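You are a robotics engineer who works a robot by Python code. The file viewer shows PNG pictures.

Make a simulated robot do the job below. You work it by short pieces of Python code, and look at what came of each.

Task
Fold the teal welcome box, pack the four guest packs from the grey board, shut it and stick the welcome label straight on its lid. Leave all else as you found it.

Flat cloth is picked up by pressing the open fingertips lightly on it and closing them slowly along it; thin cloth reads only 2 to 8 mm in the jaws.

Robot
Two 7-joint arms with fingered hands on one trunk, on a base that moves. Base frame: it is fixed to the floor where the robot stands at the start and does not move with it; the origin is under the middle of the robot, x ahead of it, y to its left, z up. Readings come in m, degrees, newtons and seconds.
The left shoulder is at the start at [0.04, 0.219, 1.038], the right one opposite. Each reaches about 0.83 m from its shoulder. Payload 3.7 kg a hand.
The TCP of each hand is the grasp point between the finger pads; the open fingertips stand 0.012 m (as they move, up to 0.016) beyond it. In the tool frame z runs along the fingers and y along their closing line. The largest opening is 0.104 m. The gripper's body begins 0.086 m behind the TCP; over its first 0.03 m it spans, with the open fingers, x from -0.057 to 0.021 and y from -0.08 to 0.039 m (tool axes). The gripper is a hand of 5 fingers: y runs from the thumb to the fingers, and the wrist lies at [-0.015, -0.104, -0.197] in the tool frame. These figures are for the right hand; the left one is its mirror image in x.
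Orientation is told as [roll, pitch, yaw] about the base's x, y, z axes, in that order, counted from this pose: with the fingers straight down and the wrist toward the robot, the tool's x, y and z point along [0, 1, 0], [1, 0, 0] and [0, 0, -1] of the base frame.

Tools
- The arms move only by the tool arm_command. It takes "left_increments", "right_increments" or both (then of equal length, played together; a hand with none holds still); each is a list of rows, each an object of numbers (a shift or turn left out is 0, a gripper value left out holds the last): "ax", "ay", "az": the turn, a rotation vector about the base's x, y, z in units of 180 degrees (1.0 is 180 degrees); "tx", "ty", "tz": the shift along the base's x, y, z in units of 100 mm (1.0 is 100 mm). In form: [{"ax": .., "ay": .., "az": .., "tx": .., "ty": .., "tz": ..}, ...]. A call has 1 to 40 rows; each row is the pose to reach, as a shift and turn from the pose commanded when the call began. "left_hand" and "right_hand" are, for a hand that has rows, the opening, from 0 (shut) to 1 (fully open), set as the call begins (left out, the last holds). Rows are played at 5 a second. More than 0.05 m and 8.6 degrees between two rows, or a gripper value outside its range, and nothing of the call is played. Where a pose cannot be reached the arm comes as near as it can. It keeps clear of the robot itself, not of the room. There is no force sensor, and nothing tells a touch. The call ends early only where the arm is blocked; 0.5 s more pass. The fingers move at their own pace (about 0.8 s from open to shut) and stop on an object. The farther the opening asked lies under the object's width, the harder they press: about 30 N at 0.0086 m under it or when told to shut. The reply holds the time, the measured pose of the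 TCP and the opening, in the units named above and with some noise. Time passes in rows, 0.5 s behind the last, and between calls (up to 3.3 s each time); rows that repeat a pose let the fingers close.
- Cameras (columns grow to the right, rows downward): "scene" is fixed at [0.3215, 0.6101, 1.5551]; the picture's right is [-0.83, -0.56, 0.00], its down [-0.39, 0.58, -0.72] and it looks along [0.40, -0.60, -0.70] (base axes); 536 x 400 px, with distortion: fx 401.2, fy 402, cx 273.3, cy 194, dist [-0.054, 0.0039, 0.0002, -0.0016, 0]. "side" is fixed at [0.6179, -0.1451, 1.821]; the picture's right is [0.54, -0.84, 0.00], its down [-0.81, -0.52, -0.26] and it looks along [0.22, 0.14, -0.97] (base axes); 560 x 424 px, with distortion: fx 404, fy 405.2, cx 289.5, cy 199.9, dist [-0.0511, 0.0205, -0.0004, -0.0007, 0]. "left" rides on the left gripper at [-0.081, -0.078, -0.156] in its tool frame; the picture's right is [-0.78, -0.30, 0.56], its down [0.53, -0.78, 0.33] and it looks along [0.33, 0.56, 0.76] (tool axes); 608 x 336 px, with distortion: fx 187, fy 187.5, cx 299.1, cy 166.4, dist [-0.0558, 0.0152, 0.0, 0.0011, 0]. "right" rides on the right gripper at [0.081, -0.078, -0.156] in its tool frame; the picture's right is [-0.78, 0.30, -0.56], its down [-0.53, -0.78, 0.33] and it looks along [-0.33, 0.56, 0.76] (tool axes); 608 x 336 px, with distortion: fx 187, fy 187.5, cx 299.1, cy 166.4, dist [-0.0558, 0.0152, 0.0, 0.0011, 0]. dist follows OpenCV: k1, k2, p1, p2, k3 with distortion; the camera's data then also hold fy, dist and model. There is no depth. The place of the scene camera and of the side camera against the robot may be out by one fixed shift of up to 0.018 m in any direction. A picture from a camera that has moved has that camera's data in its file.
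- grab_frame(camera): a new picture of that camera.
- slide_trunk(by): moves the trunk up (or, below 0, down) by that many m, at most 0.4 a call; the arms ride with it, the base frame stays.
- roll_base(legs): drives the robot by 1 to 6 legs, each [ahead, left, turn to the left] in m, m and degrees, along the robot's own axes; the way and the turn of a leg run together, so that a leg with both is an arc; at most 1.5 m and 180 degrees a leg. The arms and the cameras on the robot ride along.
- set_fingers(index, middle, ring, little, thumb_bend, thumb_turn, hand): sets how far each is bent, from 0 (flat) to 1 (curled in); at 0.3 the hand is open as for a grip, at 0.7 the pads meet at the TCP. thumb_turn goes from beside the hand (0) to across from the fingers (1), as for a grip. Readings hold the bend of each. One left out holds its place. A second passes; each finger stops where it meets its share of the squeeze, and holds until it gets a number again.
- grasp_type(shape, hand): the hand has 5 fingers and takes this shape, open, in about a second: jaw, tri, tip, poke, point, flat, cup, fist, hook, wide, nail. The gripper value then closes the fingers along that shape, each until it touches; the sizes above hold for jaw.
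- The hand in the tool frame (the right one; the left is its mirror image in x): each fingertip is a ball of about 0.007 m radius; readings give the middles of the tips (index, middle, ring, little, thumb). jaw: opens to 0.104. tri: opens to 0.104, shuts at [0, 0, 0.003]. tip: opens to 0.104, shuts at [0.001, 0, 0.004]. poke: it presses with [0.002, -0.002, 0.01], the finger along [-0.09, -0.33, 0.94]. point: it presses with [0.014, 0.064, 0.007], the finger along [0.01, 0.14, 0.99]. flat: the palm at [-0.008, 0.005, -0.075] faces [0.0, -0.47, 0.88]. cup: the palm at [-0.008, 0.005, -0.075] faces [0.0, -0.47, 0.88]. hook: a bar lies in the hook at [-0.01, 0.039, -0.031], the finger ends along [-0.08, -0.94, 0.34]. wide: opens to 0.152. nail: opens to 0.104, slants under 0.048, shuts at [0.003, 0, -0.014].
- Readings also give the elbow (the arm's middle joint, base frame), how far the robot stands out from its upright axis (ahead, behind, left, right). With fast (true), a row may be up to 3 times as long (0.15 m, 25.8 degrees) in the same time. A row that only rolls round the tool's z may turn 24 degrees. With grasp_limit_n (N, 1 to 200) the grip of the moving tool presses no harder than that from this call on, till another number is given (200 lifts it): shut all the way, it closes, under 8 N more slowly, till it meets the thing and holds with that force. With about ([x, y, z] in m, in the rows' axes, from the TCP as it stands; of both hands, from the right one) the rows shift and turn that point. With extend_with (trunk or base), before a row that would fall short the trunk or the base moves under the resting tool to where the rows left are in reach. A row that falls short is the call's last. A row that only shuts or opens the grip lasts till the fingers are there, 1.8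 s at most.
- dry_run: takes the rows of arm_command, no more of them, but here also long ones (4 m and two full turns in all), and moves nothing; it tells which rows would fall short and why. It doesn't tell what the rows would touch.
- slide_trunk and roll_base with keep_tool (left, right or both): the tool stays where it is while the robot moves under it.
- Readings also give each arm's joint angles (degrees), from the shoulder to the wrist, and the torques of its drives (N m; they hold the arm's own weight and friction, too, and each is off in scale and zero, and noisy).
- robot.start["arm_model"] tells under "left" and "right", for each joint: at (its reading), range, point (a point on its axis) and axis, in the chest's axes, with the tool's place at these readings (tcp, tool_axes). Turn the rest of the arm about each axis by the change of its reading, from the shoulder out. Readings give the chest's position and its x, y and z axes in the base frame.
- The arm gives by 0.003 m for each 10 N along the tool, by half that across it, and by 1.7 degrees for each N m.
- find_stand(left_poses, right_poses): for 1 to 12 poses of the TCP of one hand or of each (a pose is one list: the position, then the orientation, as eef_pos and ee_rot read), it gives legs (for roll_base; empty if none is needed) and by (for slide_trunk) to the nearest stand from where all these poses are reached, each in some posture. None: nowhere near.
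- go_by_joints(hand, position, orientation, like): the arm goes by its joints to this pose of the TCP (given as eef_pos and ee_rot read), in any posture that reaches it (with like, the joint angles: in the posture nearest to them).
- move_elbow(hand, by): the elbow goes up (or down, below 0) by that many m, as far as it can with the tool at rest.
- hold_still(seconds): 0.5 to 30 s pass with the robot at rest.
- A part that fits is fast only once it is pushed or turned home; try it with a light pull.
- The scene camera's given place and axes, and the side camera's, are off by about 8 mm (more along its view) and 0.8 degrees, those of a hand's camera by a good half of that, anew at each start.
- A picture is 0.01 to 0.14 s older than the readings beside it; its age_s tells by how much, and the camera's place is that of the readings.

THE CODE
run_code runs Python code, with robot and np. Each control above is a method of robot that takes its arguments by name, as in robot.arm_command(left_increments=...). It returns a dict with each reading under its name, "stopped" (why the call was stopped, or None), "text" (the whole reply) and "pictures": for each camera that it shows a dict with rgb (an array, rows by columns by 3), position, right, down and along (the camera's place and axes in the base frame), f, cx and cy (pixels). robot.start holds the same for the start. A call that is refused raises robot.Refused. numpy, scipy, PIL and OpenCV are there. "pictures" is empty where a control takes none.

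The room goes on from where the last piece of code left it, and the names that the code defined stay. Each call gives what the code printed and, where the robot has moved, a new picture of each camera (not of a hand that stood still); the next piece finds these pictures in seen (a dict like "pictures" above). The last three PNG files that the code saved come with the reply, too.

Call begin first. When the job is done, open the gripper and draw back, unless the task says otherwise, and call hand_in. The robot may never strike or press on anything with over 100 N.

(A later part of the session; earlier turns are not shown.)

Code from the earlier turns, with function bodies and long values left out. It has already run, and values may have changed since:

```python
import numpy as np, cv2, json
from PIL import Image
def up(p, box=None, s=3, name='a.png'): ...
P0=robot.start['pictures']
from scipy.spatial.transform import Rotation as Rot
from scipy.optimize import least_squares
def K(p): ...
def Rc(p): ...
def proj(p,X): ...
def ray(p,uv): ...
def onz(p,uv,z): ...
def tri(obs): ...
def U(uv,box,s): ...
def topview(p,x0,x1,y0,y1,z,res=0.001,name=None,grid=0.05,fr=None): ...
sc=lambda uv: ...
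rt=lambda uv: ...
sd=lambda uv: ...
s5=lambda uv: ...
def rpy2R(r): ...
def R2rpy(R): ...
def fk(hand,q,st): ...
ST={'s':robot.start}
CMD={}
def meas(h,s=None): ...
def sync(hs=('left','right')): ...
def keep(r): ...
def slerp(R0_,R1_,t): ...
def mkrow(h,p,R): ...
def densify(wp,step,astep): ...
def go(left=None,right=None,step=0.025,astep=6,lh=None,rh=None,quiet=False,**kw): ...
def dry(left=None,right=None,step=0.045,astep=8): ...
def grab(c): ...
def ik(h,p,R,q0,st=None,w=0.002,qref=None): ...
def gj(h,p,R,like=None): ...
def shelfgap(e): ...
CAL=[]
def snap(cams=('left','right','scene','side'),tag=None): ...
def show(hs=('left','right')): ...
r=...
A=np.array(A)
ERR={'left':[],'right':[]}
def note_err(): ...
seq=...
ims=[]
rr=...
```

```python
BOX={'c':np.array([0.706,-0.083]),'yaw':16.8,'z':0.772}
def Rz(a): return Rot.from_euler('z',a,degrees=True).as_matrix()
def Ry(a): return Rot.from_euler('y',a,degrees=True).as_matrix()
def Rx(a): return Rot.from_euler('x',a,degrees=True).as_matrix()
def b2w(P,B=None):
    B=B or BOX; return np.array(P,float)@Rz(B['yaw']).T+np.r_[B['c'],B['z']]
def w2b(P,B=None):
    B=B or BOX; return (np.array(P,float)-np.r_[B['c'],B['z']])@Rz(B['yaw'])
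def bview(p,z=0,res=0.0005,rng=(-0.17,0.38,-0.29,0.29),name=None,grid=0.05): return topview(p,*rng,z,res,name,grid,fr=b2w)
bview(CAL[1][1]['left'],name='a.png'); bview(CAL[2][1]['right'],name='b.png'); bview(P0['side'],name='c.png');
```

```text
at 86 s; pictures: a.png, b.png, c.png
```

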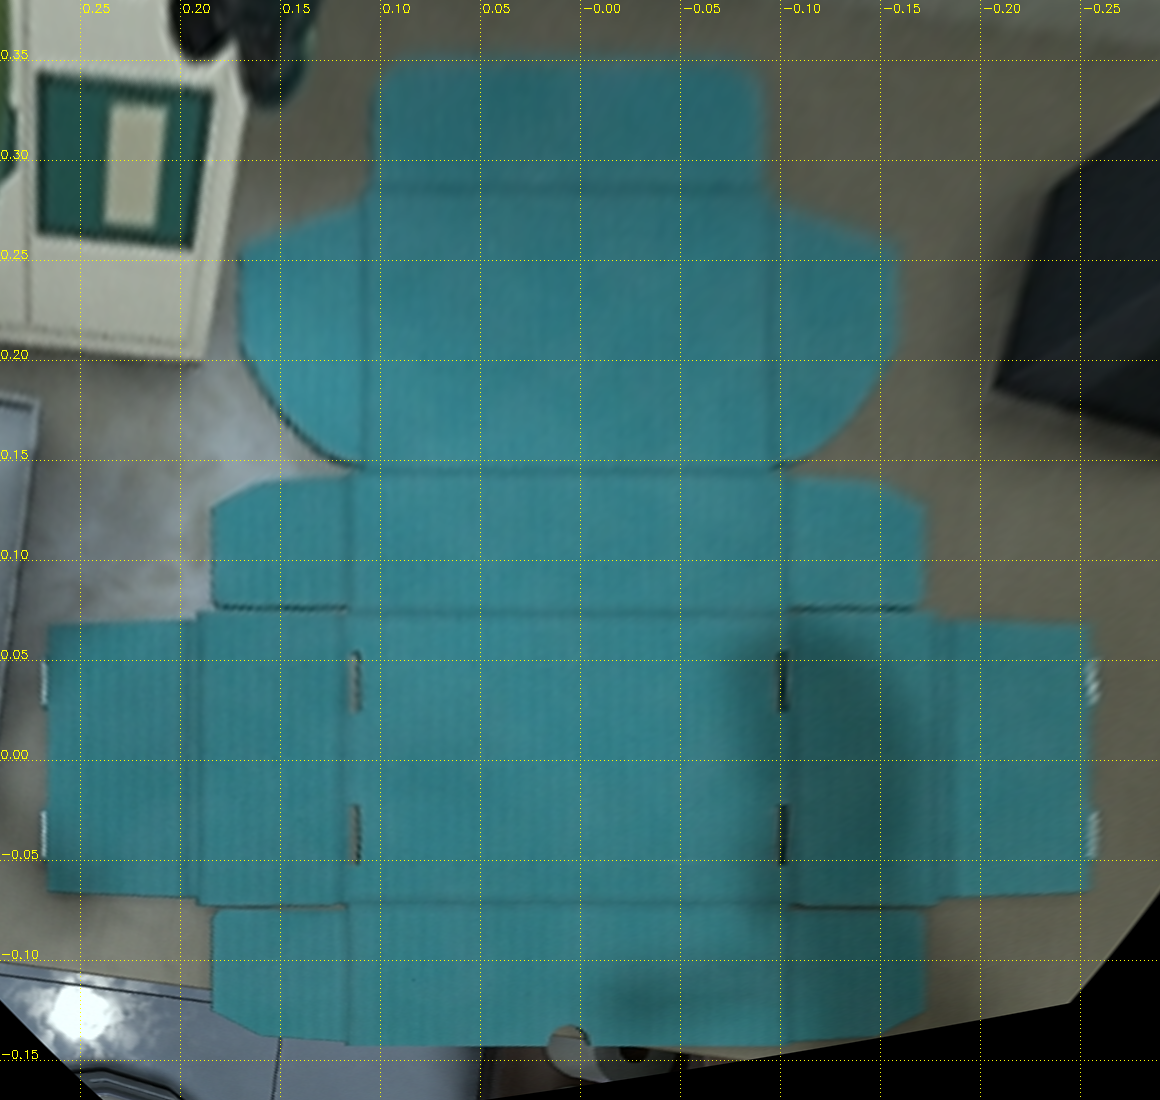

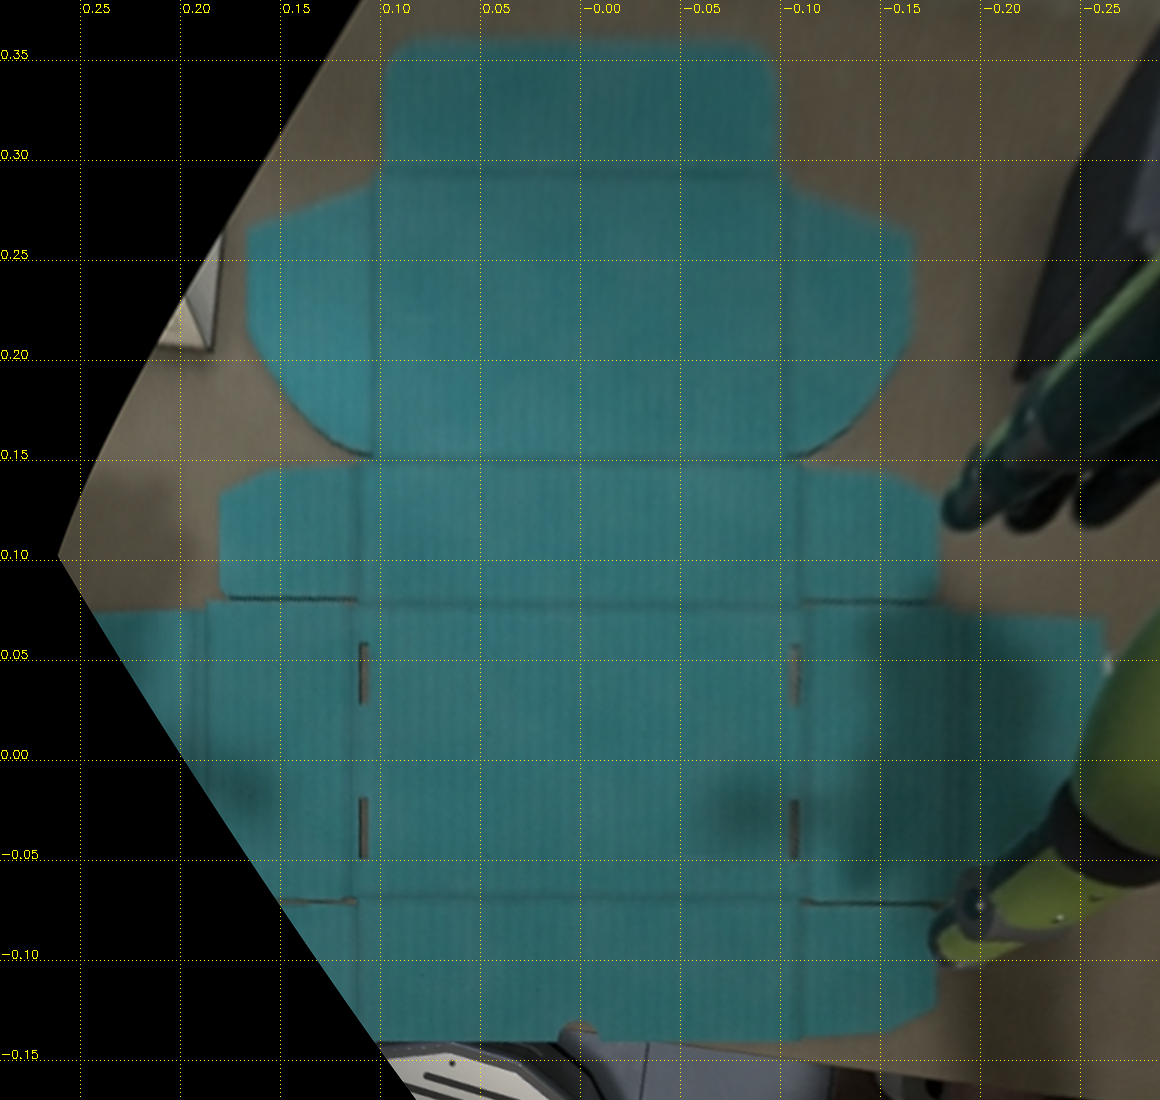

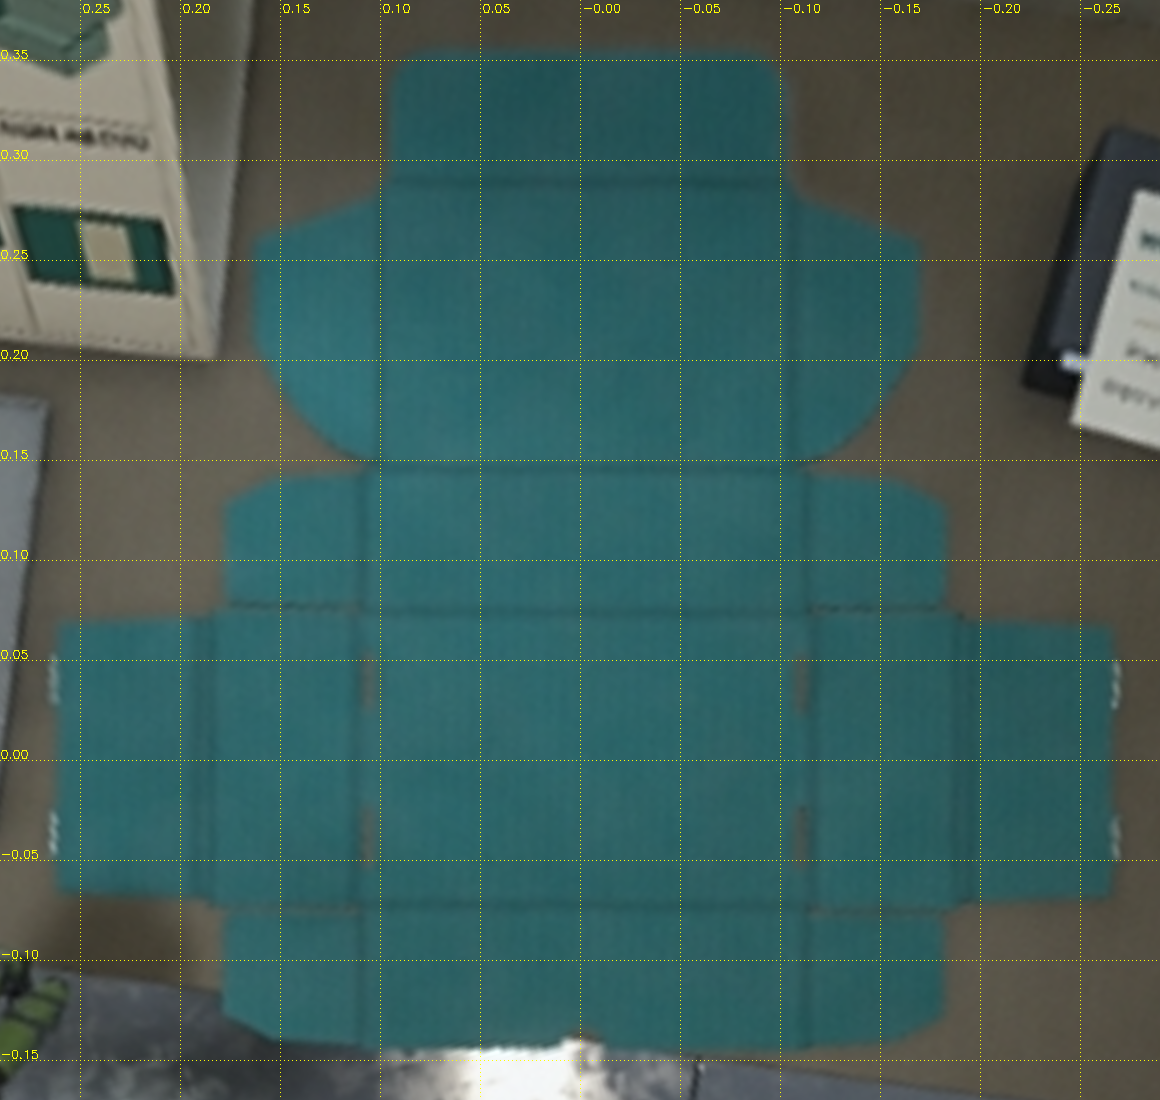

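```python
from scipy.ndimage import map_coordinates, gaussian_filter
DIM=dict(a=0.0735,b=0.113,hf=0.0705,bw=0.1115,ev=0.180,hb=0.0725,L=0.142,lw=0.104,dv=0.167,tk=0.067,tw=0.099,so=0.0725,st=0.0075,si=0.070)
def segs_flat(D):
    a,b=D['a'],D['b']; ul=a+D['hb']; ut=ul+D['L']; vi=b+D['so']+D['st']+D['si']; S=[]
    # (p0,p1,kind, outward normal)
    S+=[((-a,-0.095),(-a,0.095),'c',(1,0)),((a,-0.095),(a,0.095),'c',(1,0)),((ul,-0.09),(ul,0.09),'c',(1,0)),((ut,-0.085),(ut,0.085),'c',(1,0))]
    S+=[((ut+D['tk'],-0.07),(ut+D['tk'],0.07),'e',(1,0))]
    for s in(1,-1):
        S+=[((-0.016,s*b),(0.016,s*b),'c',(0,1)),((-a-0.01,s*D['bw']),(-a-0.06,s*D['bw']),'c',(0,1)),((a+0.01,s*D['bw']),(a+0.06,s*D['bw']),'c',(0,1)),
            ((ul+0.02,s*D['lw']),(ut-0.02,s*D['lw']),'c',(0,1)),
            ((-a-D['hf'],s*0.025),(-a-D['hf'],s*0.10),'e',(-1,0)),
            ((-a-0.012,s*D['ev']),(-a-0.045,s*D['ev']),'e',(0,s)),((a+0.012,s*D['ev']),(a+0.045,s*D['ev']),'e',(0,s)),
            ((0.222,s*D['dv']),(0.252,s*D['dv']),'e',(0,s)),((ut+0.012,s*D['tw']),(ut+0.04,s*D['tw']),'e',(0,s)),
            ((-0.018,s*vi),(0.018,s*vi),'e',(0,s)),
            ((0.0695,s*0.20),(0.0672,s*0.255),'e',(1,0)),((-0.0695,s*0.20),(-0.0672,s*0.255),'e',(-1,0))]
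    return S
def samples(D,sp=0.01):
    P=[];N=[];Kd=[]
    for (p0,p1,k,n),(q0,q1,_,_) in zip(segs_flat(D),segs_flat(DIM0)):
        m=max(2,int(np.linalg.norm(np.subtract(q1,q0))/sp)+1)
        for t in np.linspace(0,1,m): P.append(np.r_[np.array(p0)*(1-t)+np.array(p1)*t,0]); N.append(np.r_[n,0]); Kd.append(k)
    return np.array(P),np.array(N,float),np.array(Kd)
DIM0=dict(DIM)
def fproj(p,X):
    Xc=(np.atleast_2d(X)-p['position'])@Rc(p).T; z=np.maximum(Xc[:,2],1e-3)
    a=Xc[:,0]/z; b=Xc[:,1]/z; r2=a*a+b*b; k1,k2,p1,p2,k3=p['dist']; rad=1+k1*r2+k2*r2*r2
    return np.c_[p['f']*(a*rad+2*p1*a*b+p2*(r2+2*a*a))+p['cx'],p['fy']*(b*rad+p1*(r2+2*b*b)+2*p2*a*b)+p['cy']]
def corr(p,c):
    q=dict(p); R=Rc(p); q['position']=p['position']+c[:3]@R; R2=Rot.from_rotvec(c[3:]).as_matrix().T@R
    q['right'],q['down'],q['along']=R2; return q
def teal(rgb):
    f=rgb.astype(float); return ((f[...,1]+f[...,2])/2-f[...,0])/(f.mean(-1)+10)
def find_edges(p,Pw,Nw,Kd,rad):
    T=gaussian_filter(teal(p['rgb']),0.6); G=gaussian_filter(np.log(p['rgb'][...,1:].astype(float).mean(-1)+5),0.7)
    H,W=T.shape; out=[]; 
    uv=fproj(p,Pw); tg=np.cross(Nw,[0,0,1.]); d=fproj(p,Pw+tg*0.001)-uv; d/=np.linalg.norm(d,axis=1)[:,None]+1e-9
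    n=np.c_[d[:,1],-d[:,0]]; sg=np.sign(((fproj(p,Pw+Nw*0.001)-uv)*n).sum(1)); n*=sg[:,None]
    sc=np.abs(((fproj(p,Pw+Nw*0.001)-uv)*n).sum(1))
    for i in range(len(Pw)):
        if not(6<uv[i,0]<W-6 and 6<uv[i,1]<H-6): continue
        r=max(2.5,rad*1000*sc[i]); ts=np.arange(-r-2,r+2.01,0.25)
        def prof(I): return np.mean([map_coordinates(I,(uv[i,1]+n[i,1]*ts+d[i,1]*o,uv[i,0]+n[i,0]*ts+d[i,0]*o),order=1,mode='nearest') for o in(-2,-1,0,1,2)],0)
        t=prof(T)
        if Kd[i]=='e':
            if t[:6].mean()<0.4 or t[-6:].mean()>0.2: continue
            mid=(t[:6].mean()+t[-6:].mean())/2; j=np.argmax(t<mid); off=ts[j-1]+0.25*(t[j-1]-mid)/(t[j-1]-t[j])
        else:
            if t.min()<0.4: continue
            g=prof(G); k=int(max(6,min(14,sc[i]*3*4))); 
            rdg=np.full(len(g),-1.); rdg[k:-k]=np.minimum(g[:-2*k],g[2*k:])-g[k:-k] if len(g)>2*k+2 else -1
            j=np.argmax(rdg)
            if rdg[j]<0.025: continue
            off=ts[j]
        out.append((i,uv[i]+n[i]*off,n[i]))
    return out
TOOLCAM={}
for h in('left','right'):
    p=P0[h]; t,R=meas(h,robot.start); TOOLCAM[h]=((p['position']-t)@R,Rc(p)@R); print(h,TOOLCAM[h])
for tag,d,cm,s in CAL:
    t,R=meas('left',s); print((d['left']['position']-t)@R,(d['left']['position']-cm['left'][0])@cm['left'][1])
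```

```text
left (array([-0.08  , -0.0801, -0.1569]), array([[-0.7763, -0.2969,  0.5562],
       [ 0.5361, -0.7752,  0.3343],
       [ 0.3319,  0.5576,  0.7609]]))
right (array([ 0.0817, -0.0771, -0.1543]), array([[-0.7754,  0.2951, -0.5584],
       [-0.5362, -0.7745,  0.3356],
       [-0.3335,  0.5596,  0.7587]]))
[-0.0826 -0.0773 -0.1566] [-0.0826 -0.0773 -0.1566]
[-0.0815 -0.0779 -0.1573] [-0.083  -0.0765 -0.1576]
[-0.0819 -0.079  -0.1549] [-0.0835 -0.077  -0.1555]
[-0.0807 -0.0782 -0.1558] [-0.0823 -0.0769 -0.1554]
[-0.0819 -0.0772 -0.1546] [-0.0802 -0.0782 -0.1563]
[-0.0817 -0.0779 -0.156 ] [-0.0811 -0.0776 -0.1572]
[-0.0817 -0.0787 -0.1552] [-0.0839 -0.0765 -0.1552]
at 86 s; pictures: none, as the robot has not moved
```

```python
Rr=(TOOLCAM['right'][1]+TOOLCAM['left'][1]*np.array([[1,-1,-1],[1,1,1],[-1,1,1]]))/2
u_,_,vt_=np.linalg.svd(Rr); Rr=u_@vt_
TC={'right':(np.array([0.081,-0.078,-0.156]),Rr),'left':(np.array([-0.081,-0.078,-0.156]),Rr*np.array([[1,-1,-1],[1,1,1],[-1,1,1]]))}
print(TC)
def avgcam(p,h,poses):
    q=dict(p); ps=[p['position']]+[t+R@TC[h][0] for t,R in poses]; Rs=[Rc(p)]+[TC[h][1]@R.T for t,R in poses]
    u_,_,vt_=np.linalg.svd(np.mean(Rs,0)); q['right'],q['down'],q['along']=u_@vt_; q['position']=np.mean(ps,0); return q
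V=[('side',P0['side']),('scene',P0['scene'])]
for h in('left','right'): V.append((h,avgcam(P0[h],h,[meas(h,robot.start)])))
for tag,d,cm,s in CAL:
    for h in('left','right'): V.append((h,avgcam(d[h],h,[meas(h,s),cm[h]])))
cams=['left','right','side','scene']; keys=list(DIM)
def unpack(x):
    B={'c':x[0:2],'yaw':x[2],'z':x[3]}; D={k:x[4+i] for i,k in enumerate(keys)}; o=4+len(keys)
    C={c:x[o+6*i:o+6*i+6] for i,c in enumerate(cams)}; o+=24
    return B,D,C,x[o:].reshape(-1,6)
x=np.r_[BOX['c'],BOX['yaw'],BOX['z'],[DIM[k] for k in keys],np.zeros(24),np.zeros(6*len(V))]
for it,rad in enumerate([0.010,0.006,0.004,0.003]):
    B,D,C,PV=unpack(x); P,N,Kd=samples(D); obs=[]
    for vi,(c,p) in enumerate(V):
        e=find_edges(corr(corr(p,C[c]),PV[vi]),b2w(P,B),N@Rz(B['yaw']).T,Kd,rad)
        obs.append((np.array([a[0] for a in e],int),np.array([a[1] for a in e]).reshape(-1,2),np.array([a[2] for a in e]).reshape(-1,2)))
    def f(x):
        B,D,C,PV=unpack(x); Pw=b2w(samples(D)[0],B); res=[]
        for vi,(c,p) in enumerate(V):
            i,uv,n=obs[vi]
            if len(i): res.append(((fproj(corr(corr(p,C[c]),PV[vi]),Pw[i])-uv)*n).sum(1)/0.7)
        r=np.concatenate(res); r=np.sign(r)*np.sqrt(2*(np.sqrt(1+r*r)-1))
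        pr=[C[c]/np.r_[[0.004 if c in('left','right') else 0.012]*3,[0.008 if c in('left','right') else 0.014]*3] for c in cams]
        return np.r_[r,np.concatenate(pr),(PV/np.r_[[0.0007]*3,[0.002]*3]).ravel(),[(D[k]-DIM0[k])/0.003 for k in keys]]
    s=least_squares(f,x,x_scale='jac',max_nfev=12); x=s.x; B,D,C,PV=unpack(x)
    print(it,[len(o[0]) for o in obs],np.sqrt(np.mean(s.fun**2)),B)
print({k:round(v,4) for k,v in D.items()}); 
for c in cams: print(c,C[c][:3]*1000,np.degrees(C[c][3:]))
print(np.c_[PV[:,:3]*1000,np.degrees(PV[:,3:])].round(1))
cov=np.linalg.inv(s.jac.T@s.jac); print(np.sqrt(np.diag(cov))[:4])
```

```text
{'right': (array([ 0.081, -0.078, -0.156]), array([[-0.8759,  0.099 , -0.4722],
       [-0.3027, -0.8749,  0.3781],
       [-0.3756,  0.4741,  0.7963]])), 'left': (array([-0.081, -0.078, -0.156]), array([[-0.8759, -0.099 ,  0.4722],
       [-0.3027, -0.8749,  0.3781],
       [ 0.3756,  0.4741,  0.7963]]))}
0 [224, 157, 20, 19, 19, 47, 30, 68, 26, 55, 23, 23, 17, 60, 8, 68, 30, 23] 1.3924198683790097 {'c': array([ 0.7084, -0.0828]), 'yaw': np.float64(15.540931742223112), 'z': np.float64(0.7686029369727838)}
1 [224, 181, 26, 142, 19, 141, 23, 166, 21, 126, 20, 90, 14, 126, 6, 133, 24, 120] 0.9254445541636673 {'c': array([ 0.7078, -0.0824]), 'yaw': np.float64(15.356496588998402), 'z': np.float64(0.7664812928402687)}
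2 [224, 182, 23, 145, 14, 186, 21, 195, 16, 183, 16, 126, 12, 140, 2, 156, 20, 164] 0.8194698170856292 {'c': array([ 0.7071, -0.0826]), 'yaw': np.float64(15.499937021768647), 'z': np.float64(0.7655600049725493)}
3 [224, 182, 24, 145, 17, 188, 19, 197, 16, 186, 17, 128, 15, 143, 4, 159, 17, 163] 0.813208731369624 {'c': array([ 0.7075, -0.0827]), 'yaw': np.float64(15.50003514196227), 'z': np.float64(0.7649434022765623)}
{'a': np.float64(0.073), 'b': np.float64(0.1141), 'hf': np.float64(0.0724), 'bw': np.float64(0.1109), 'ev': np.float64(0.1795), 'hb': np.float64(0.0715), 'L': np.float64(0.1429), 'lw': np.float64(0.1025), 'dv': np.float64(0.1654), 'tk': np.float64(0.0649), 'tw': np.float64(0.0981), 'so': np.float64(0.0721), 'st': np.float64(0.0071), 'si': np.float64(0.0696)}
left [1.5057 5.6099 3.3013] [0.3942 0.763  0.3342]
right [-5.9835  0.4163  4.8856] [ 2.6532  0.4868 -8.1784]
side [ 0.4938 -2.9726 10.1454] [-0.2252  0.0583  1.0356]
scene [-15.4275   3.9962  13.2395] [-0.4197  0.516   0.8544]
[[ 0.  -0.   0.  -0.   0.   0. ]
 [-0.1  0.   0.  -0.   0.   0. ]
 [ 0.9  0.5  0.1 -0.1  0.2  0.1]
 [ 0.5 -2.4 -0.4 -0.3 -0.1  1.3]
 [-0.3 -1.   0.3  0.3 -0.1 -0.1]
 [-0.3 -0.2  1.9  0.1  0.1 -0.2]
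 [ 0.5  0.3 -0.4 -0.1  0.1 -0. ]
 [-0.2  0.   0.2  0.1  0.1 -0.2]
 [ 0.2  0.9 -0.5 -0.2  0.1  0.2]
 [-0.6  1.1 -1.   0.  -0.1 -0.1]
 [-0.2 -0.3  0.5  0.  -0.   0. ]
 [-0.7  0.5 -1.3  0.  -0.1 -0.3]
 [-0.4  0.6 -0.3 -0.1 -0.1  0. ]
 [ 0.   0.2 -0.5 -0.1 -0.  -0.2]
 [-0.4  0.2  0.3 -0.  -0.1 -0. ]
 [ 1.5  0.1  1.4  0.1  0.2 -0.2]
 [-0.3 -1.1  0.1  0.2 -0.1 -0.1]
 [-0.5  0.6 -0.3  0.  -0.  -0.4]]
[0.001  0.001  0.1184 0.0013]
at 86 s; pictures: none, as the robot has not moved
```

```python
MS=np.array([[1,-1,-1],[-1,1,1],[-1,1,1]])
Rr=(TOOLCAM['right'][1]+TOOLCAM['left'][1]*MS)/2
u_,_,vt_=np.linalg.svd(Rr); Rr=u_@vt_
TC={'right':(np.array([0.081,-0.078,-0.156]),Rr),'left':(np.array([-0.081,-0.078,-0.156]),Rr*MS)}
V=[('side',P0['side']),('scene',P0['scene'])]
for h in('left','right'): V.append((h,avgcam(P0[h],h,[meas(h,robot.start)])))
for tag,d,cm,s in CAL:
    for h in('left','right'): V.append((h,avgcam(d[h],h,[meas(h,s),cm[h]])))
x=np.r_[BOX['c'],BOX['yaw'],BOX['z'],[DIM[k] for k in keys],np.zeros(24),np.zeros(6*len(V))]
for it,rad in enumerate([0.010,0.006,0.004,0.003]):
    B,D,C,PV=unpack(x); P,N,Kd=samples(D); obs=[]
    for vi,(c,p) in enumerate(V):
        e=find_edges(corr(corr(p,C[c]),PV[vi]),b2w(P,B),N@Rz(B['yaw']).T,Kd,rad)
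        obs.append((np.array([a[0] for a in e],int),np.array([a[1] for a in e]).reshape(-1,2),np.array([a[2] for a in e]).reshape(-1,2)))
    s=least_squares(f,x,x_scale='jac',max_nfev=12); x=s.x; B,D,C,PV=unpack(x)
    print(it,[len(o[0]) for o in obs],np.sqrt(np.mean(s.fun**2)),B)
print({k:round(float(v),4) for k,v in D.items()}); 
for c in cams: print(c,C[c][:3]*1000,np.degrees(C[c][3:]))
print(np.c_[PV[:,:3]*1000,np.degrees(PV[:,3:])].round(1))
cov=np.linalg.inv(s.jac.T@s.jac); print(np.sqrt(np.diag(cov))[:4])
```

```text
0 [224, 157, 190, 150, 190, 187, 199, 198, 174, 186, 162, 132, 94, 144, 79, 154, 167, 162] 0.42869508267393863 {'c': array([ 0.7067, -0.0792]), 'yaw': np.float64(16.70849915788134), 'z': np.float64(0.7642310406485788)}
1 [224, 180, 191, 149, 190, 183, 206, 197, 178, 187, 164, 128, 106, 143, 81, 156, 170, 164] 0.3982375762436531 {'c': array([ 0.7066, -0.0791]), 'yaw': np.float64(16.69897473041382), 'z': np.float64(0.764358985057749)}
2 [224, 181, 191, 149, 188, 183, 207, 195, 177, 187, 164, 126, 107, 144, 82, 156, 169, 162] 0.39823207349226686 {'c': array([ 0.7067, -0.0791]), 'yaw': np.float64(16.69651609388187), 'z': np.float64(0.7643566976242205)}
3 [224, 181, 191, 147, 188, 183, 206, 196, 177, 185, 164, 127, 107, 144, 82, 157, 170, 162] 0.39804301314078133 {'c': array([ 0.7067, -0.0791]), 'yaw': np.float64(16.698861972864407), 'z': np.float64(0.7643576591697092)}
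{'a': 0.073, 'b': 0.1142, 'hf': 0.0726, 'bw': 0.111, 'ev': 0.1797, 'hb': 0.0715, 'L': 0.1427, 'lw': 0.1025, 'dv': 0.1656, 'tk': 0.0644, 'tw': 0.0983, 'so': 0.072, 'st': 0.007, 'si': 0.0695}
left [1.636  1.0738 2.4849] [-0.0412  0.1456 -0.0464]
right [-7.4885 -1.4011  4.4484] [-0.5127  0.0085 -0.2659]
side [ 0.4559 -7.6843 11.0191] [-0.4181 -0.3101 -0.0767]
scene [-2.8925  8.2757  9.9725] [-0.4007 -0.1922 -0.0128]
[[ 0.  -0.   0.  -0.  -0.  -0. ]
 [-0.   0.   0.  -0.  -0.  -0. ]
 [-1.  -0.3  1.  -0.  -0.2  0. ]
 [ 0.3 -1.7  1.2  0.1  0.1  0.1]
 [ 0.5 -0.2  1.7 -0.1 -0.  -0.1]
 [-0.4 -0.2  2.1  0.   0.   0. ]
 [ 0.5 -0.2  0.3 -0.   0.  -0. ]
 [-0.3  0.2  0.2 -0.   0.  -0. ]
 [-0.3  0.5 -0.3  0.1 -0.   0. ]
 [-0.4  0.8 -0.6 -0.1 -0.1  0. ]
 [-0.4 -0.3 -0.7  0.  -0.  -0. ]
 [ 0.2 -0.1 -1.3  0.1 -0.   0. ]
 [ 0.3 -0.3 -0.6  0.1  0.1 -0. ]
 [ 0.3 -0.4 -1.  -0.   0.   0. ]
 [ 0.5  0.4 -0.4 -0.   0.1  0. ]
 [ 0.5  1.3 -0.2 -0.1  0.1 -0.1]
 [ 0.1  0.5 -0.9 -0.1 -0.   0. ]
 [-0.3  0.1 -0.2  0.  -0.1 -0.1]]
[0.0008 0.0008 0.1017 0.0011]
at 86 s; pictures: none, as the robot has not moved
```

```python
BOX={'c':np.array(B['c']),'yaw':float(B['yaw']),'z':float(B['z'])}; DIM={k:float(v) for k,v in D.items()}; CC={c:np.array(C[c]) for c in C}
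def fix(c,p):
    if c in('left','right'): p=avgcam(p,c,[meas(c),CMD[c]]) if np.linalg.norm(meas(c)[0]-CMD[c][0])<0.006 else avgcam(p,c,[meas(c)])
    return corr(p,CC[c])
def cam(c): return fix(c,grab(c))
def campose(h,p,R): return p+R@TC[h][0], (TC[h][1]@R.T)
for rpy in([0,-45,-60],[30,-45,-60],[0,-55,-60],[-30,-45,-60]):
    c,Rm=campose('left',np.array([0.62,0.12,1.0]),rpy2R(rpy)); print(rpy,c,Rm[2],Rm[0], ik('left',np.array([0.62,0.12,1.0]),rpy2R(rpy),ST['s']['left_joint angles']))
```

```text
[0, -45, -60] [0.4671 0.2228 1.0552] [ 0.7542 -0.641  -0.1423] [-0.5795 -0.5479 -0.6033] (array([ 15.3195,  12.8487,   8.7325, 112.7552,  79.4055, -75.4852, -45.7812]), np.float64(1.0600368846934478e-05), np.float64(0.005830238528200046), array([0.2882, 0.2922, 0.8951]))
[30, -45, -60] [0.4307 0.1516 1.0117] [ 0.9498 -0.3091  0.0473] [-0.1374 -0.5485 -0.8248] (array([ 14.5681,  53.148 , -32.538 , 130.4059,  10.2146, -22.2209,  21.6736]), np.float64(1.119585216439436e-05), np.float64(0.004024407869772361), array([0.254 , 0.4661, 0.9994]))
[0, -55, -60] [0.4636 0.2289 1.0256] [ 0.7595 -0.6501  0.0218] [-0.5285 -0.6362 -0.562 ] (array([ 12.8907,   4.067 ,  16.1331, 109.7942,  84.4993, -77.5899, -56.3668]), np.float64(1.074752722549871e-05), np.float64(0.006199578563766089), array([0.2768, 0.2468, 0.8838]))
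[-30, -45, -60] [0.5371 0.2792 1.069 ] [ 0.4095 -0.8928 -0.1879] [-0.8943 -0.352  -0.2762] (array([  30.2895,    7.4714,   14.0136,   86.0216,   90.3758, -100.3777,  -42.3927]), np.float64(7.027806867201889e-06), np.float64(0.004248277105569844), array([0.3627, 0.2648, 0.9262]))
at 86 s; pictures: none, as the robot has not moved
```

```python
go(left=[([0.66,0.16,1.0],rpy2R([0,-15,-25])),([0.61,0.13,1.03],rpy2R([0,-38,-55]))],right=[([0.68,-0.2,1.0],rpy2R([0,-15,10])),([0.66,-0.03,1.02],rpy2R([0,-5,30]))])
HP={}
def hshot(name):
    keep(robot.hold_still(seconds=1.0)); HP[name]=(cam('left'),CMD['right'],np.array(ST['s']['right_fingertips'])); print(name,ST['s']['right_opening'],ST['s']['right_fingertips'])
hshot('jaw1')
go(right=[CMD['right']]*3,rh=0.0,quiet=True); hshot('jaw0')
keep(robot.grasp_type(shape='nail',hand='right')); hshot('nail1')
go(right=[CMD['right']]*3,rh=0.4,quiet=True); hshot('nail.4')
go(right=[CMD['right']]*3,rh=0.2,quiet=True); hshot('nail.2')
go(right=[CMD['right']]*3,rh=0.0,quiet=True); hshot('nail0')
keep(robot.grasp_type(shape='poke',hand='right')); hshot('poke')
keep(robot.grasp_type(shape='point',hand='right')); hshot('point')
keep(robot.grasp_type(shape='flat',hand='right')); hshot('flat')
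def toolview(e,xt=0.003,rng=(-0.15,0.03,-0.10,0.12),res=0.0005):
    p,(t,R),_=e
    fr=lambda Q: t+np.c_[np.full(len(Q),xt),Q[:,1],-Q[:,0]]@R.T
    return topview(p,-rng[1],-rng[0],rng[2],rng[3],0,res,None,0.02,fr=fr)
ims=[toolview(HP[k]) for k in HP]
for im,k in zip(ims,HP): cv2.putText(im,k,(300,40),0,0.7,(255,0,0),2)
Image.fromarray(np.vstack([np.hstack(ims[i:i+3]) for i in(0,3,6)])).save('a.png')
```

```text
left [0.6087 0.1287 1.0315] [ -0.2 -38.3 -54.8] err mm [-1.3 -1.3  1.5] deg [-0.3 -0.   0.1] open 0.1037 
   q [19.3, 42.6, -10.4, 121.6, 81.5, -51.6, -22.6] elbow [0.2815, 0.4336, 0.9719] 
right [ 0.6615 -0.0292  1.0201] [-0.1 -4.9 30.2] err mm [1.5 0.8 0.1] deg [-0.1  0.   0.2] open 0.0984 
   q [56.4, 19.0, -42.6, 107.6, 40.5, -92.3, 26.7] elbow [0.4476, -0.3103, 1.0331] gap 0.146
jaw1 0.0984 [[0.0057, 0.0573, 0.0033], [-0.0109, 0.0585, 0.0035], [-0.0271, 0.0602, 0.0001], [-0.0416, 0.0543, -0.0176], [-0.0006, -0.0586, 0.0019]]
jaw0 0.0 [[0.0058, 0.0065, 0.0042], [-0.0106, 0.0031, 0.0044], [-0.0281, 0.0046, -0.0006], [-0.0427, 0.0064, -0.0127], [-0.0007, -0.005, 0.0041]]
nail1 0.1019 [[-0.0003, 0.0568, 0.0034], [-0.0088, -0.0046, -0.0471], [-0.025, -0.0062, -0.0555], [-0.037, -0.0081, -0.0615], [0.0001, -0.0603, 0.0016]]
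nail.4 0.042 [[0.0008, 0.028, -0.0135], [-0.0088, -0.0046, -0.0471], [-0.0257, -0.0069, -0.0547], [-0.036, -0.0081, -0.0626], [0.001, -0.0289, -0.0151]]
nail.2 0.0212 [[0.0033, 0.0177, -0.015], [-0.0088, -0.0046, -0.0471], [-0.0257, -0.0069, -0.0547], [-0.0378, -0.0082, -0.0617], [0.0026, -0.0188, -0.0148]]
nail0 0.0001 [[0.0043, 0.0035, -0.0138], [-0.0086, -0.0032, -0.058], [-0.0246, -0.0061, -0.0645], [-0.0368, -0.0061, -0.07], [0.0025, -0.006, -0.0152]]
poke 0.0001 [[0.0021, 0.0001, 0.0037], [-0.0089, -0.0042, -0.047], [-0.0255, -0.007, -0.0552], [-0.0367, -0.0081, -0.063], [0.0059, -0.0026, -0.0406]]
point 0.096 [[0.014, 0.0618, 0.0002], [-0.0093, -0.0071, -0.0579], [-0.0251, -0.01, -0.0633], [-0.0369, -0.0101, -0.0672], [0.0185, 0.0309, -0.0273]]
flat 0.0 [[0.0113, 0.0939, -0.0224], [-0.0111, 0.1055, -0.0198], [-0.0321, 0.0974, -0.0235], [-0.0549, 0.0761, -0.0352], [0.0409, 0.0572, -0.0471]]
at 116 s; pictures: scene, right, left, side, a.png
```

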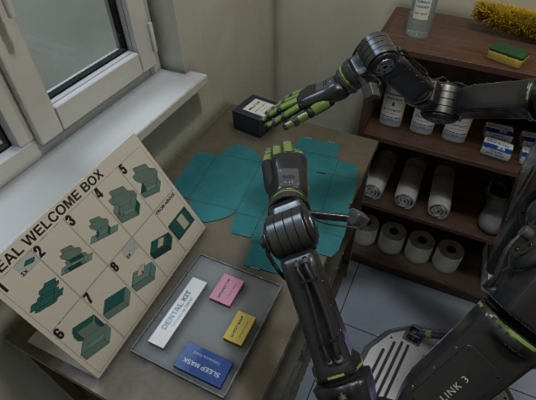

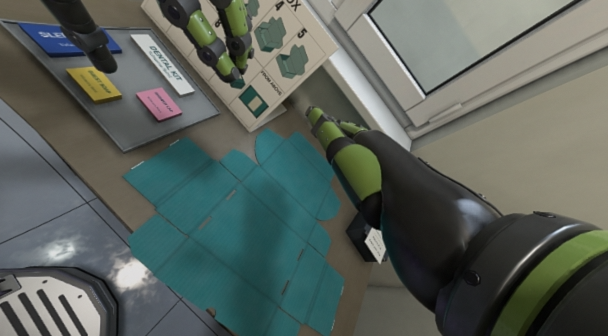

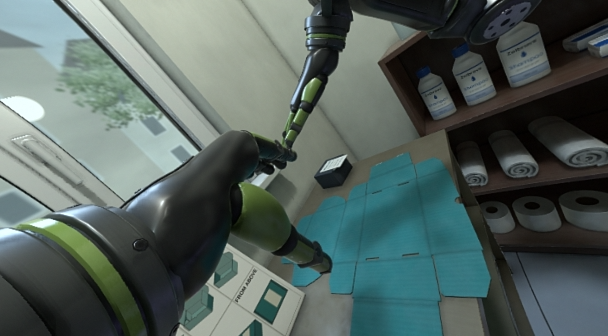

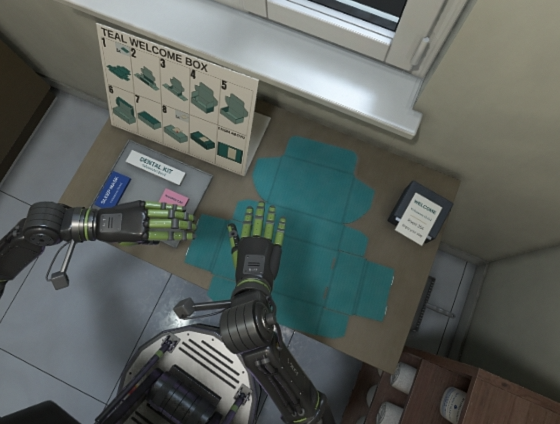

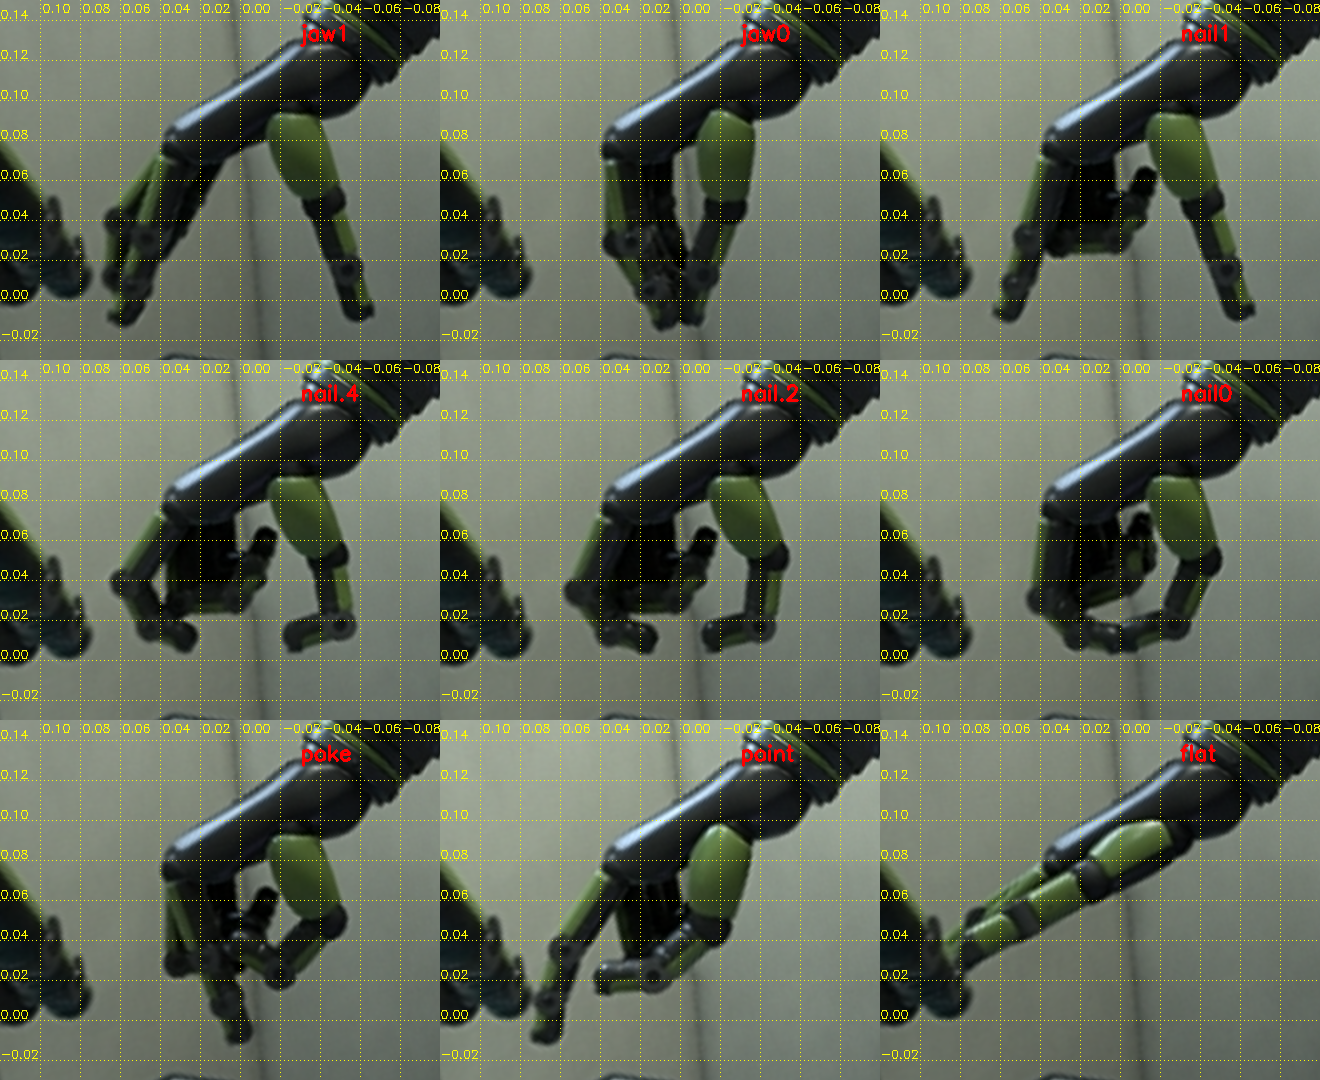

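```python
keep(robot.grasp_type(shape='jaw',hand='right'))
go(left=([0.62,0.25,0.98],rpy2R([0,-15,-30])),quiet=True)
Rh=rpy2R([0,0,35]); c=b2w([0,-0.01,0])
go(right=(c+[0,0,0.06],Rh)); go(right=(c+[0,0,0.02],Rh),step=0.015,quiet=True)
def tips(h): 
    p,R=meas(h); return p+np.array(ST['s'][h+'_fingertips'])@R.T
def tq(h,n=1): return np.array(ST['s'][h+'_joint torques'])
for z in [0.017,0.015,0.013,0.011,0.009,0.007]:
    go(right=(c+[0,0,z],Rh),quiet=True); s=ST['s']
    print(z,meas('right')[0]-c,s['right_ee_rot'],tq('right'),np.array(s['right_fingertips'])[[0,1,4]].round(4).tolist())
```

```text
right [ 0.7095 -0.0871  0.824 ] [ 0.   0.2 35. ] err mm [-0.   1.6 -0.4] deg [-0.1  0.2  0. ] open 0.0988 
   q [42.5, 23.6, -46.1, 84.8, 41.8, -64.4, 4.7] elbow [0.3943, -0.3354, 0.9824] gap 0.131
0.017 [-0.0017  0.0003  0.0173] [-0.2, 0.1, 34.9] [12.04  0.61  5.04  2.85  0.12  0.72 -0.15] [[0.006, 0.0592, 0.0033], [-0.0109, 0.059, 0.0036], [-0.0002, -0.0609, 0.0019]]
0.015 [-0.0013  0.001   0.0151] [-0.2, 0.2, 34.9] [11.99  0.58  4.89  2.84 -0.02  0.67 -0.11] [[0.006, 0.0592, 0.0033], [-0.0109, 0.059, 0.0036], [-0.0002, -0.0609, 0.0019]]
0.013 [-0.0006  0.0021  0.0138] [-0.2, 0.1, 34.9] [12.58  0.92  4.9   2.87  0.06  0.74 -0.15] [[0.006, 0.0592, 0.0033], [-0.0109, 0.059, 0.0036], [-0.0002, -0.0609, 0.0019]]
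0.011 [-0.0007  0.0014  0.0118] [-0.2, 0.1, 34.9] [12.23  0.72  4.66  3.01 -0.03  0.71 -0.13] [[0.006, 0.0592, 0.0033], [-0.0109, 0.059, 0.0036], [-0.0002, -0.0609, 0.0019]]
0.009 [0.0011 0.0014 0.0103] [-0.2, 0.0, 34.9] [11.63  1.94  4.61  3.03 -0.03  0.61 -0.11] [[0.006, 0.0592, 0.0033], [-0.0109, 0.059, 0.0036], [-0.0002, -0.0609, 0.0019]]
0.007 [0.0008 0.0014 0.0087] [-0.2, -0.3, 34.9] [10.71  0.75  4.21  1.48 -0.03  0.36 -0.21] [[0.006, 0.0592, 0.0033], [-0.0105, 0.0585, 0.0029], [-0.0002, -0.0609, 0.0019]]
at 126 s; pictures: scene, right, left, side
```

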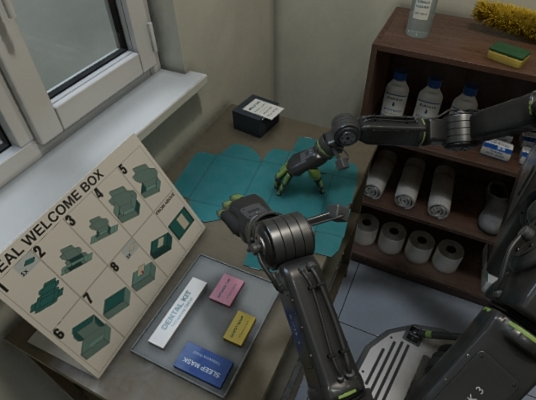

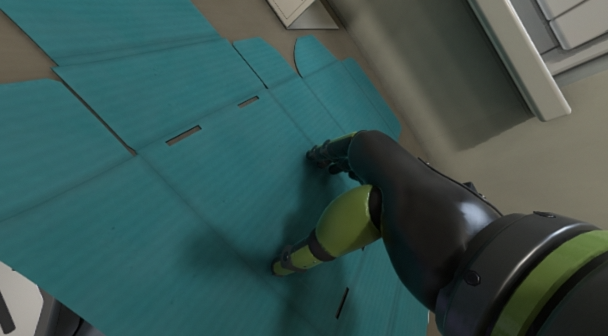

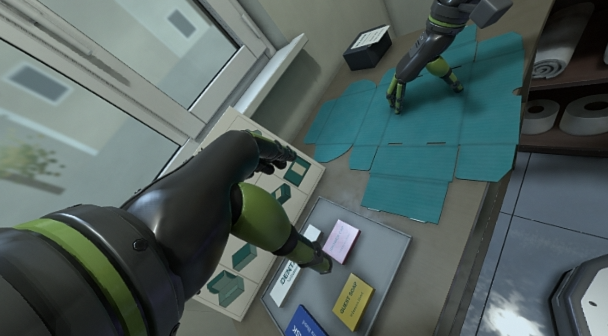

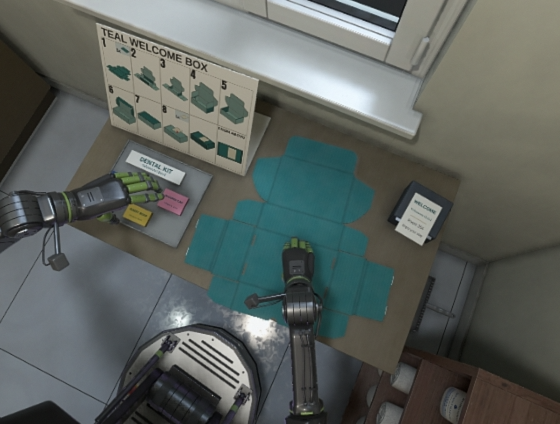

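```python
ZT=0.7625
S0=corr(P0['side'],CC['side']); C0=corr(P0['scene'],CC['scene'])
topview(S0,0.42,1.2,-0.5,0.62,ZT,0.0008,'a.png',0.05);
print(onz(S0,[U((279,943),(300,60),3),(52,218)],ZT))
```

```text
[[ 0.6242 -0.4356  0.7625]
 [ 0.4635  0.5253  0.7625]]
at 126 s; pictures: a.png
```

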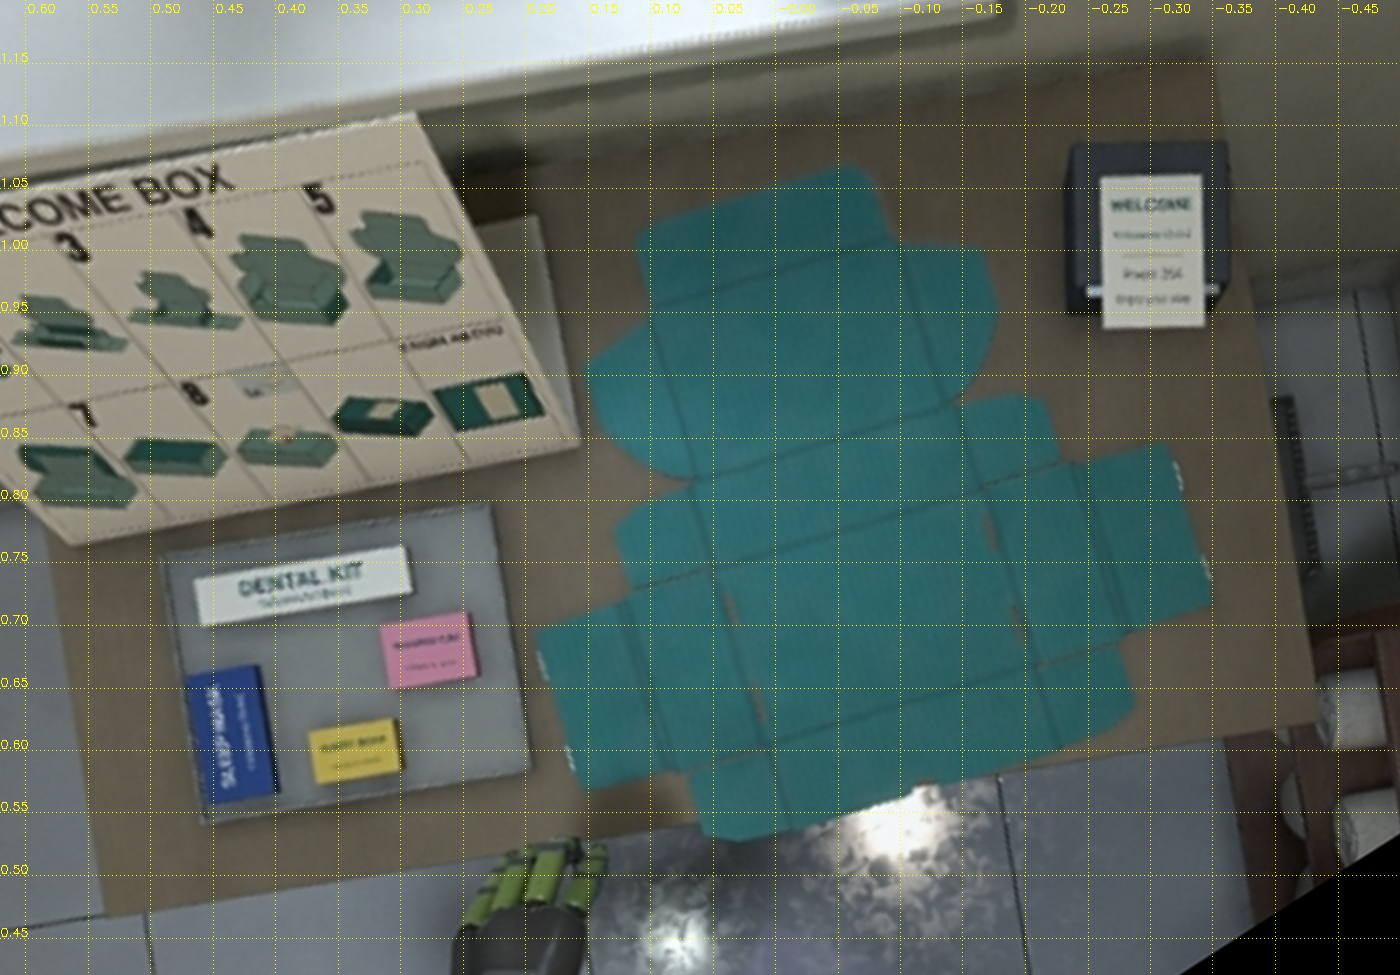

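```python
nT=np.array([0.9873,0.1586,0]); 
p0=c+[0,0,0.006]; go(right=(p0,Rh),quiet=True)
cb=b2w([0,0,0]); cn=cb-0.028*nT; dR=Rz(9.1-BOX['yaw'])
p1=cn+dR@(p0-cb)
go(right=(p1,dR@Rh),step=0.004,astep=1.2); print(tq('right'),ST['s']['right_fingertips'])
BOX={'c':cn[:2].copy(),'yaw':9.1,'z':BOX['z']}
def fit_flat(views,B0,rads=(0.012,0.005,0.003),mask=None):
    x=np.r_[B0['c'],B0['yaw']]; P,N,Kd=samples(DIM)
    if mask is not None: m=mask(P); P,N,Kd=P[m],N[m],Kd[m]
    mk=lambda x:{'c':x[:2],'yaw':x[2],'z':B0['z']}
    for rad in rads:
        obs=[find_edges(p,b2w(P,mk(x)),N@Rz(x[2]).T,Kd,rad) for p in views]
        def f(x):
            Pw=b2w(P,mk(x)); return np.concatenate([[ (fproj(p,Pw[i])[0]-uv)@n for i,uv,n in o] for p,o in zip(views,obs) if o])
        s=least_squares(f,x,loss='soft_l1',x_scale=[.001,.001,.3]); x=s.x
    print('fit',x,[len(o) for o in obs],'rms',np.sqrt(np.mean(s.fun**2)).round(2)); return mk(x)
vs=[cam(c_) for c_ in('left','right','side','scene')]
BOX=fit_flat(vs,BOX)
for v in vs: fit_flat([v],BOX)
```

```text
right [ 0.6812 -0.0912  0.7736] [-0.2 -0.4 27.3] err mm [0.6 2.2 3.2] deg [ 0.  -0.4 -0.1] open 0.0987 
   q [34.2, 24.4, -46.9, 88.5, 30.6, -60.3, 15.9] elbow [0.3623, -0.3358, 0.9543] gap 0.137
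[10.11  2.65  4.08  2.03 -0.04  0.04 -0.15] [[0.006, 0.0592, 0.0033], [-0.0111, 0.0581, 0.0042], [-0.0262, 0.0602, -0.0008], [-0.0431, 0.0561, -0.0189], [-0.0002, -0.0609, 0.0019]]
fit [ 0.706  -0.0794 16.5355] [137, 84, 185, 118] rms 0.95
fit [ 0.7069 -0.0767 16.7753] [155] rms 0.26
fit [ 0.7065 -0.081  16.7222] [105] rms 1.7
fit [ 0.7066 -0.0791 16.6533] [192] rms 0.23
fit [ 0.7069 -0.0796 16.709 ] [121] rms 0.29
at 129 s; pictures: scene, right, side
```

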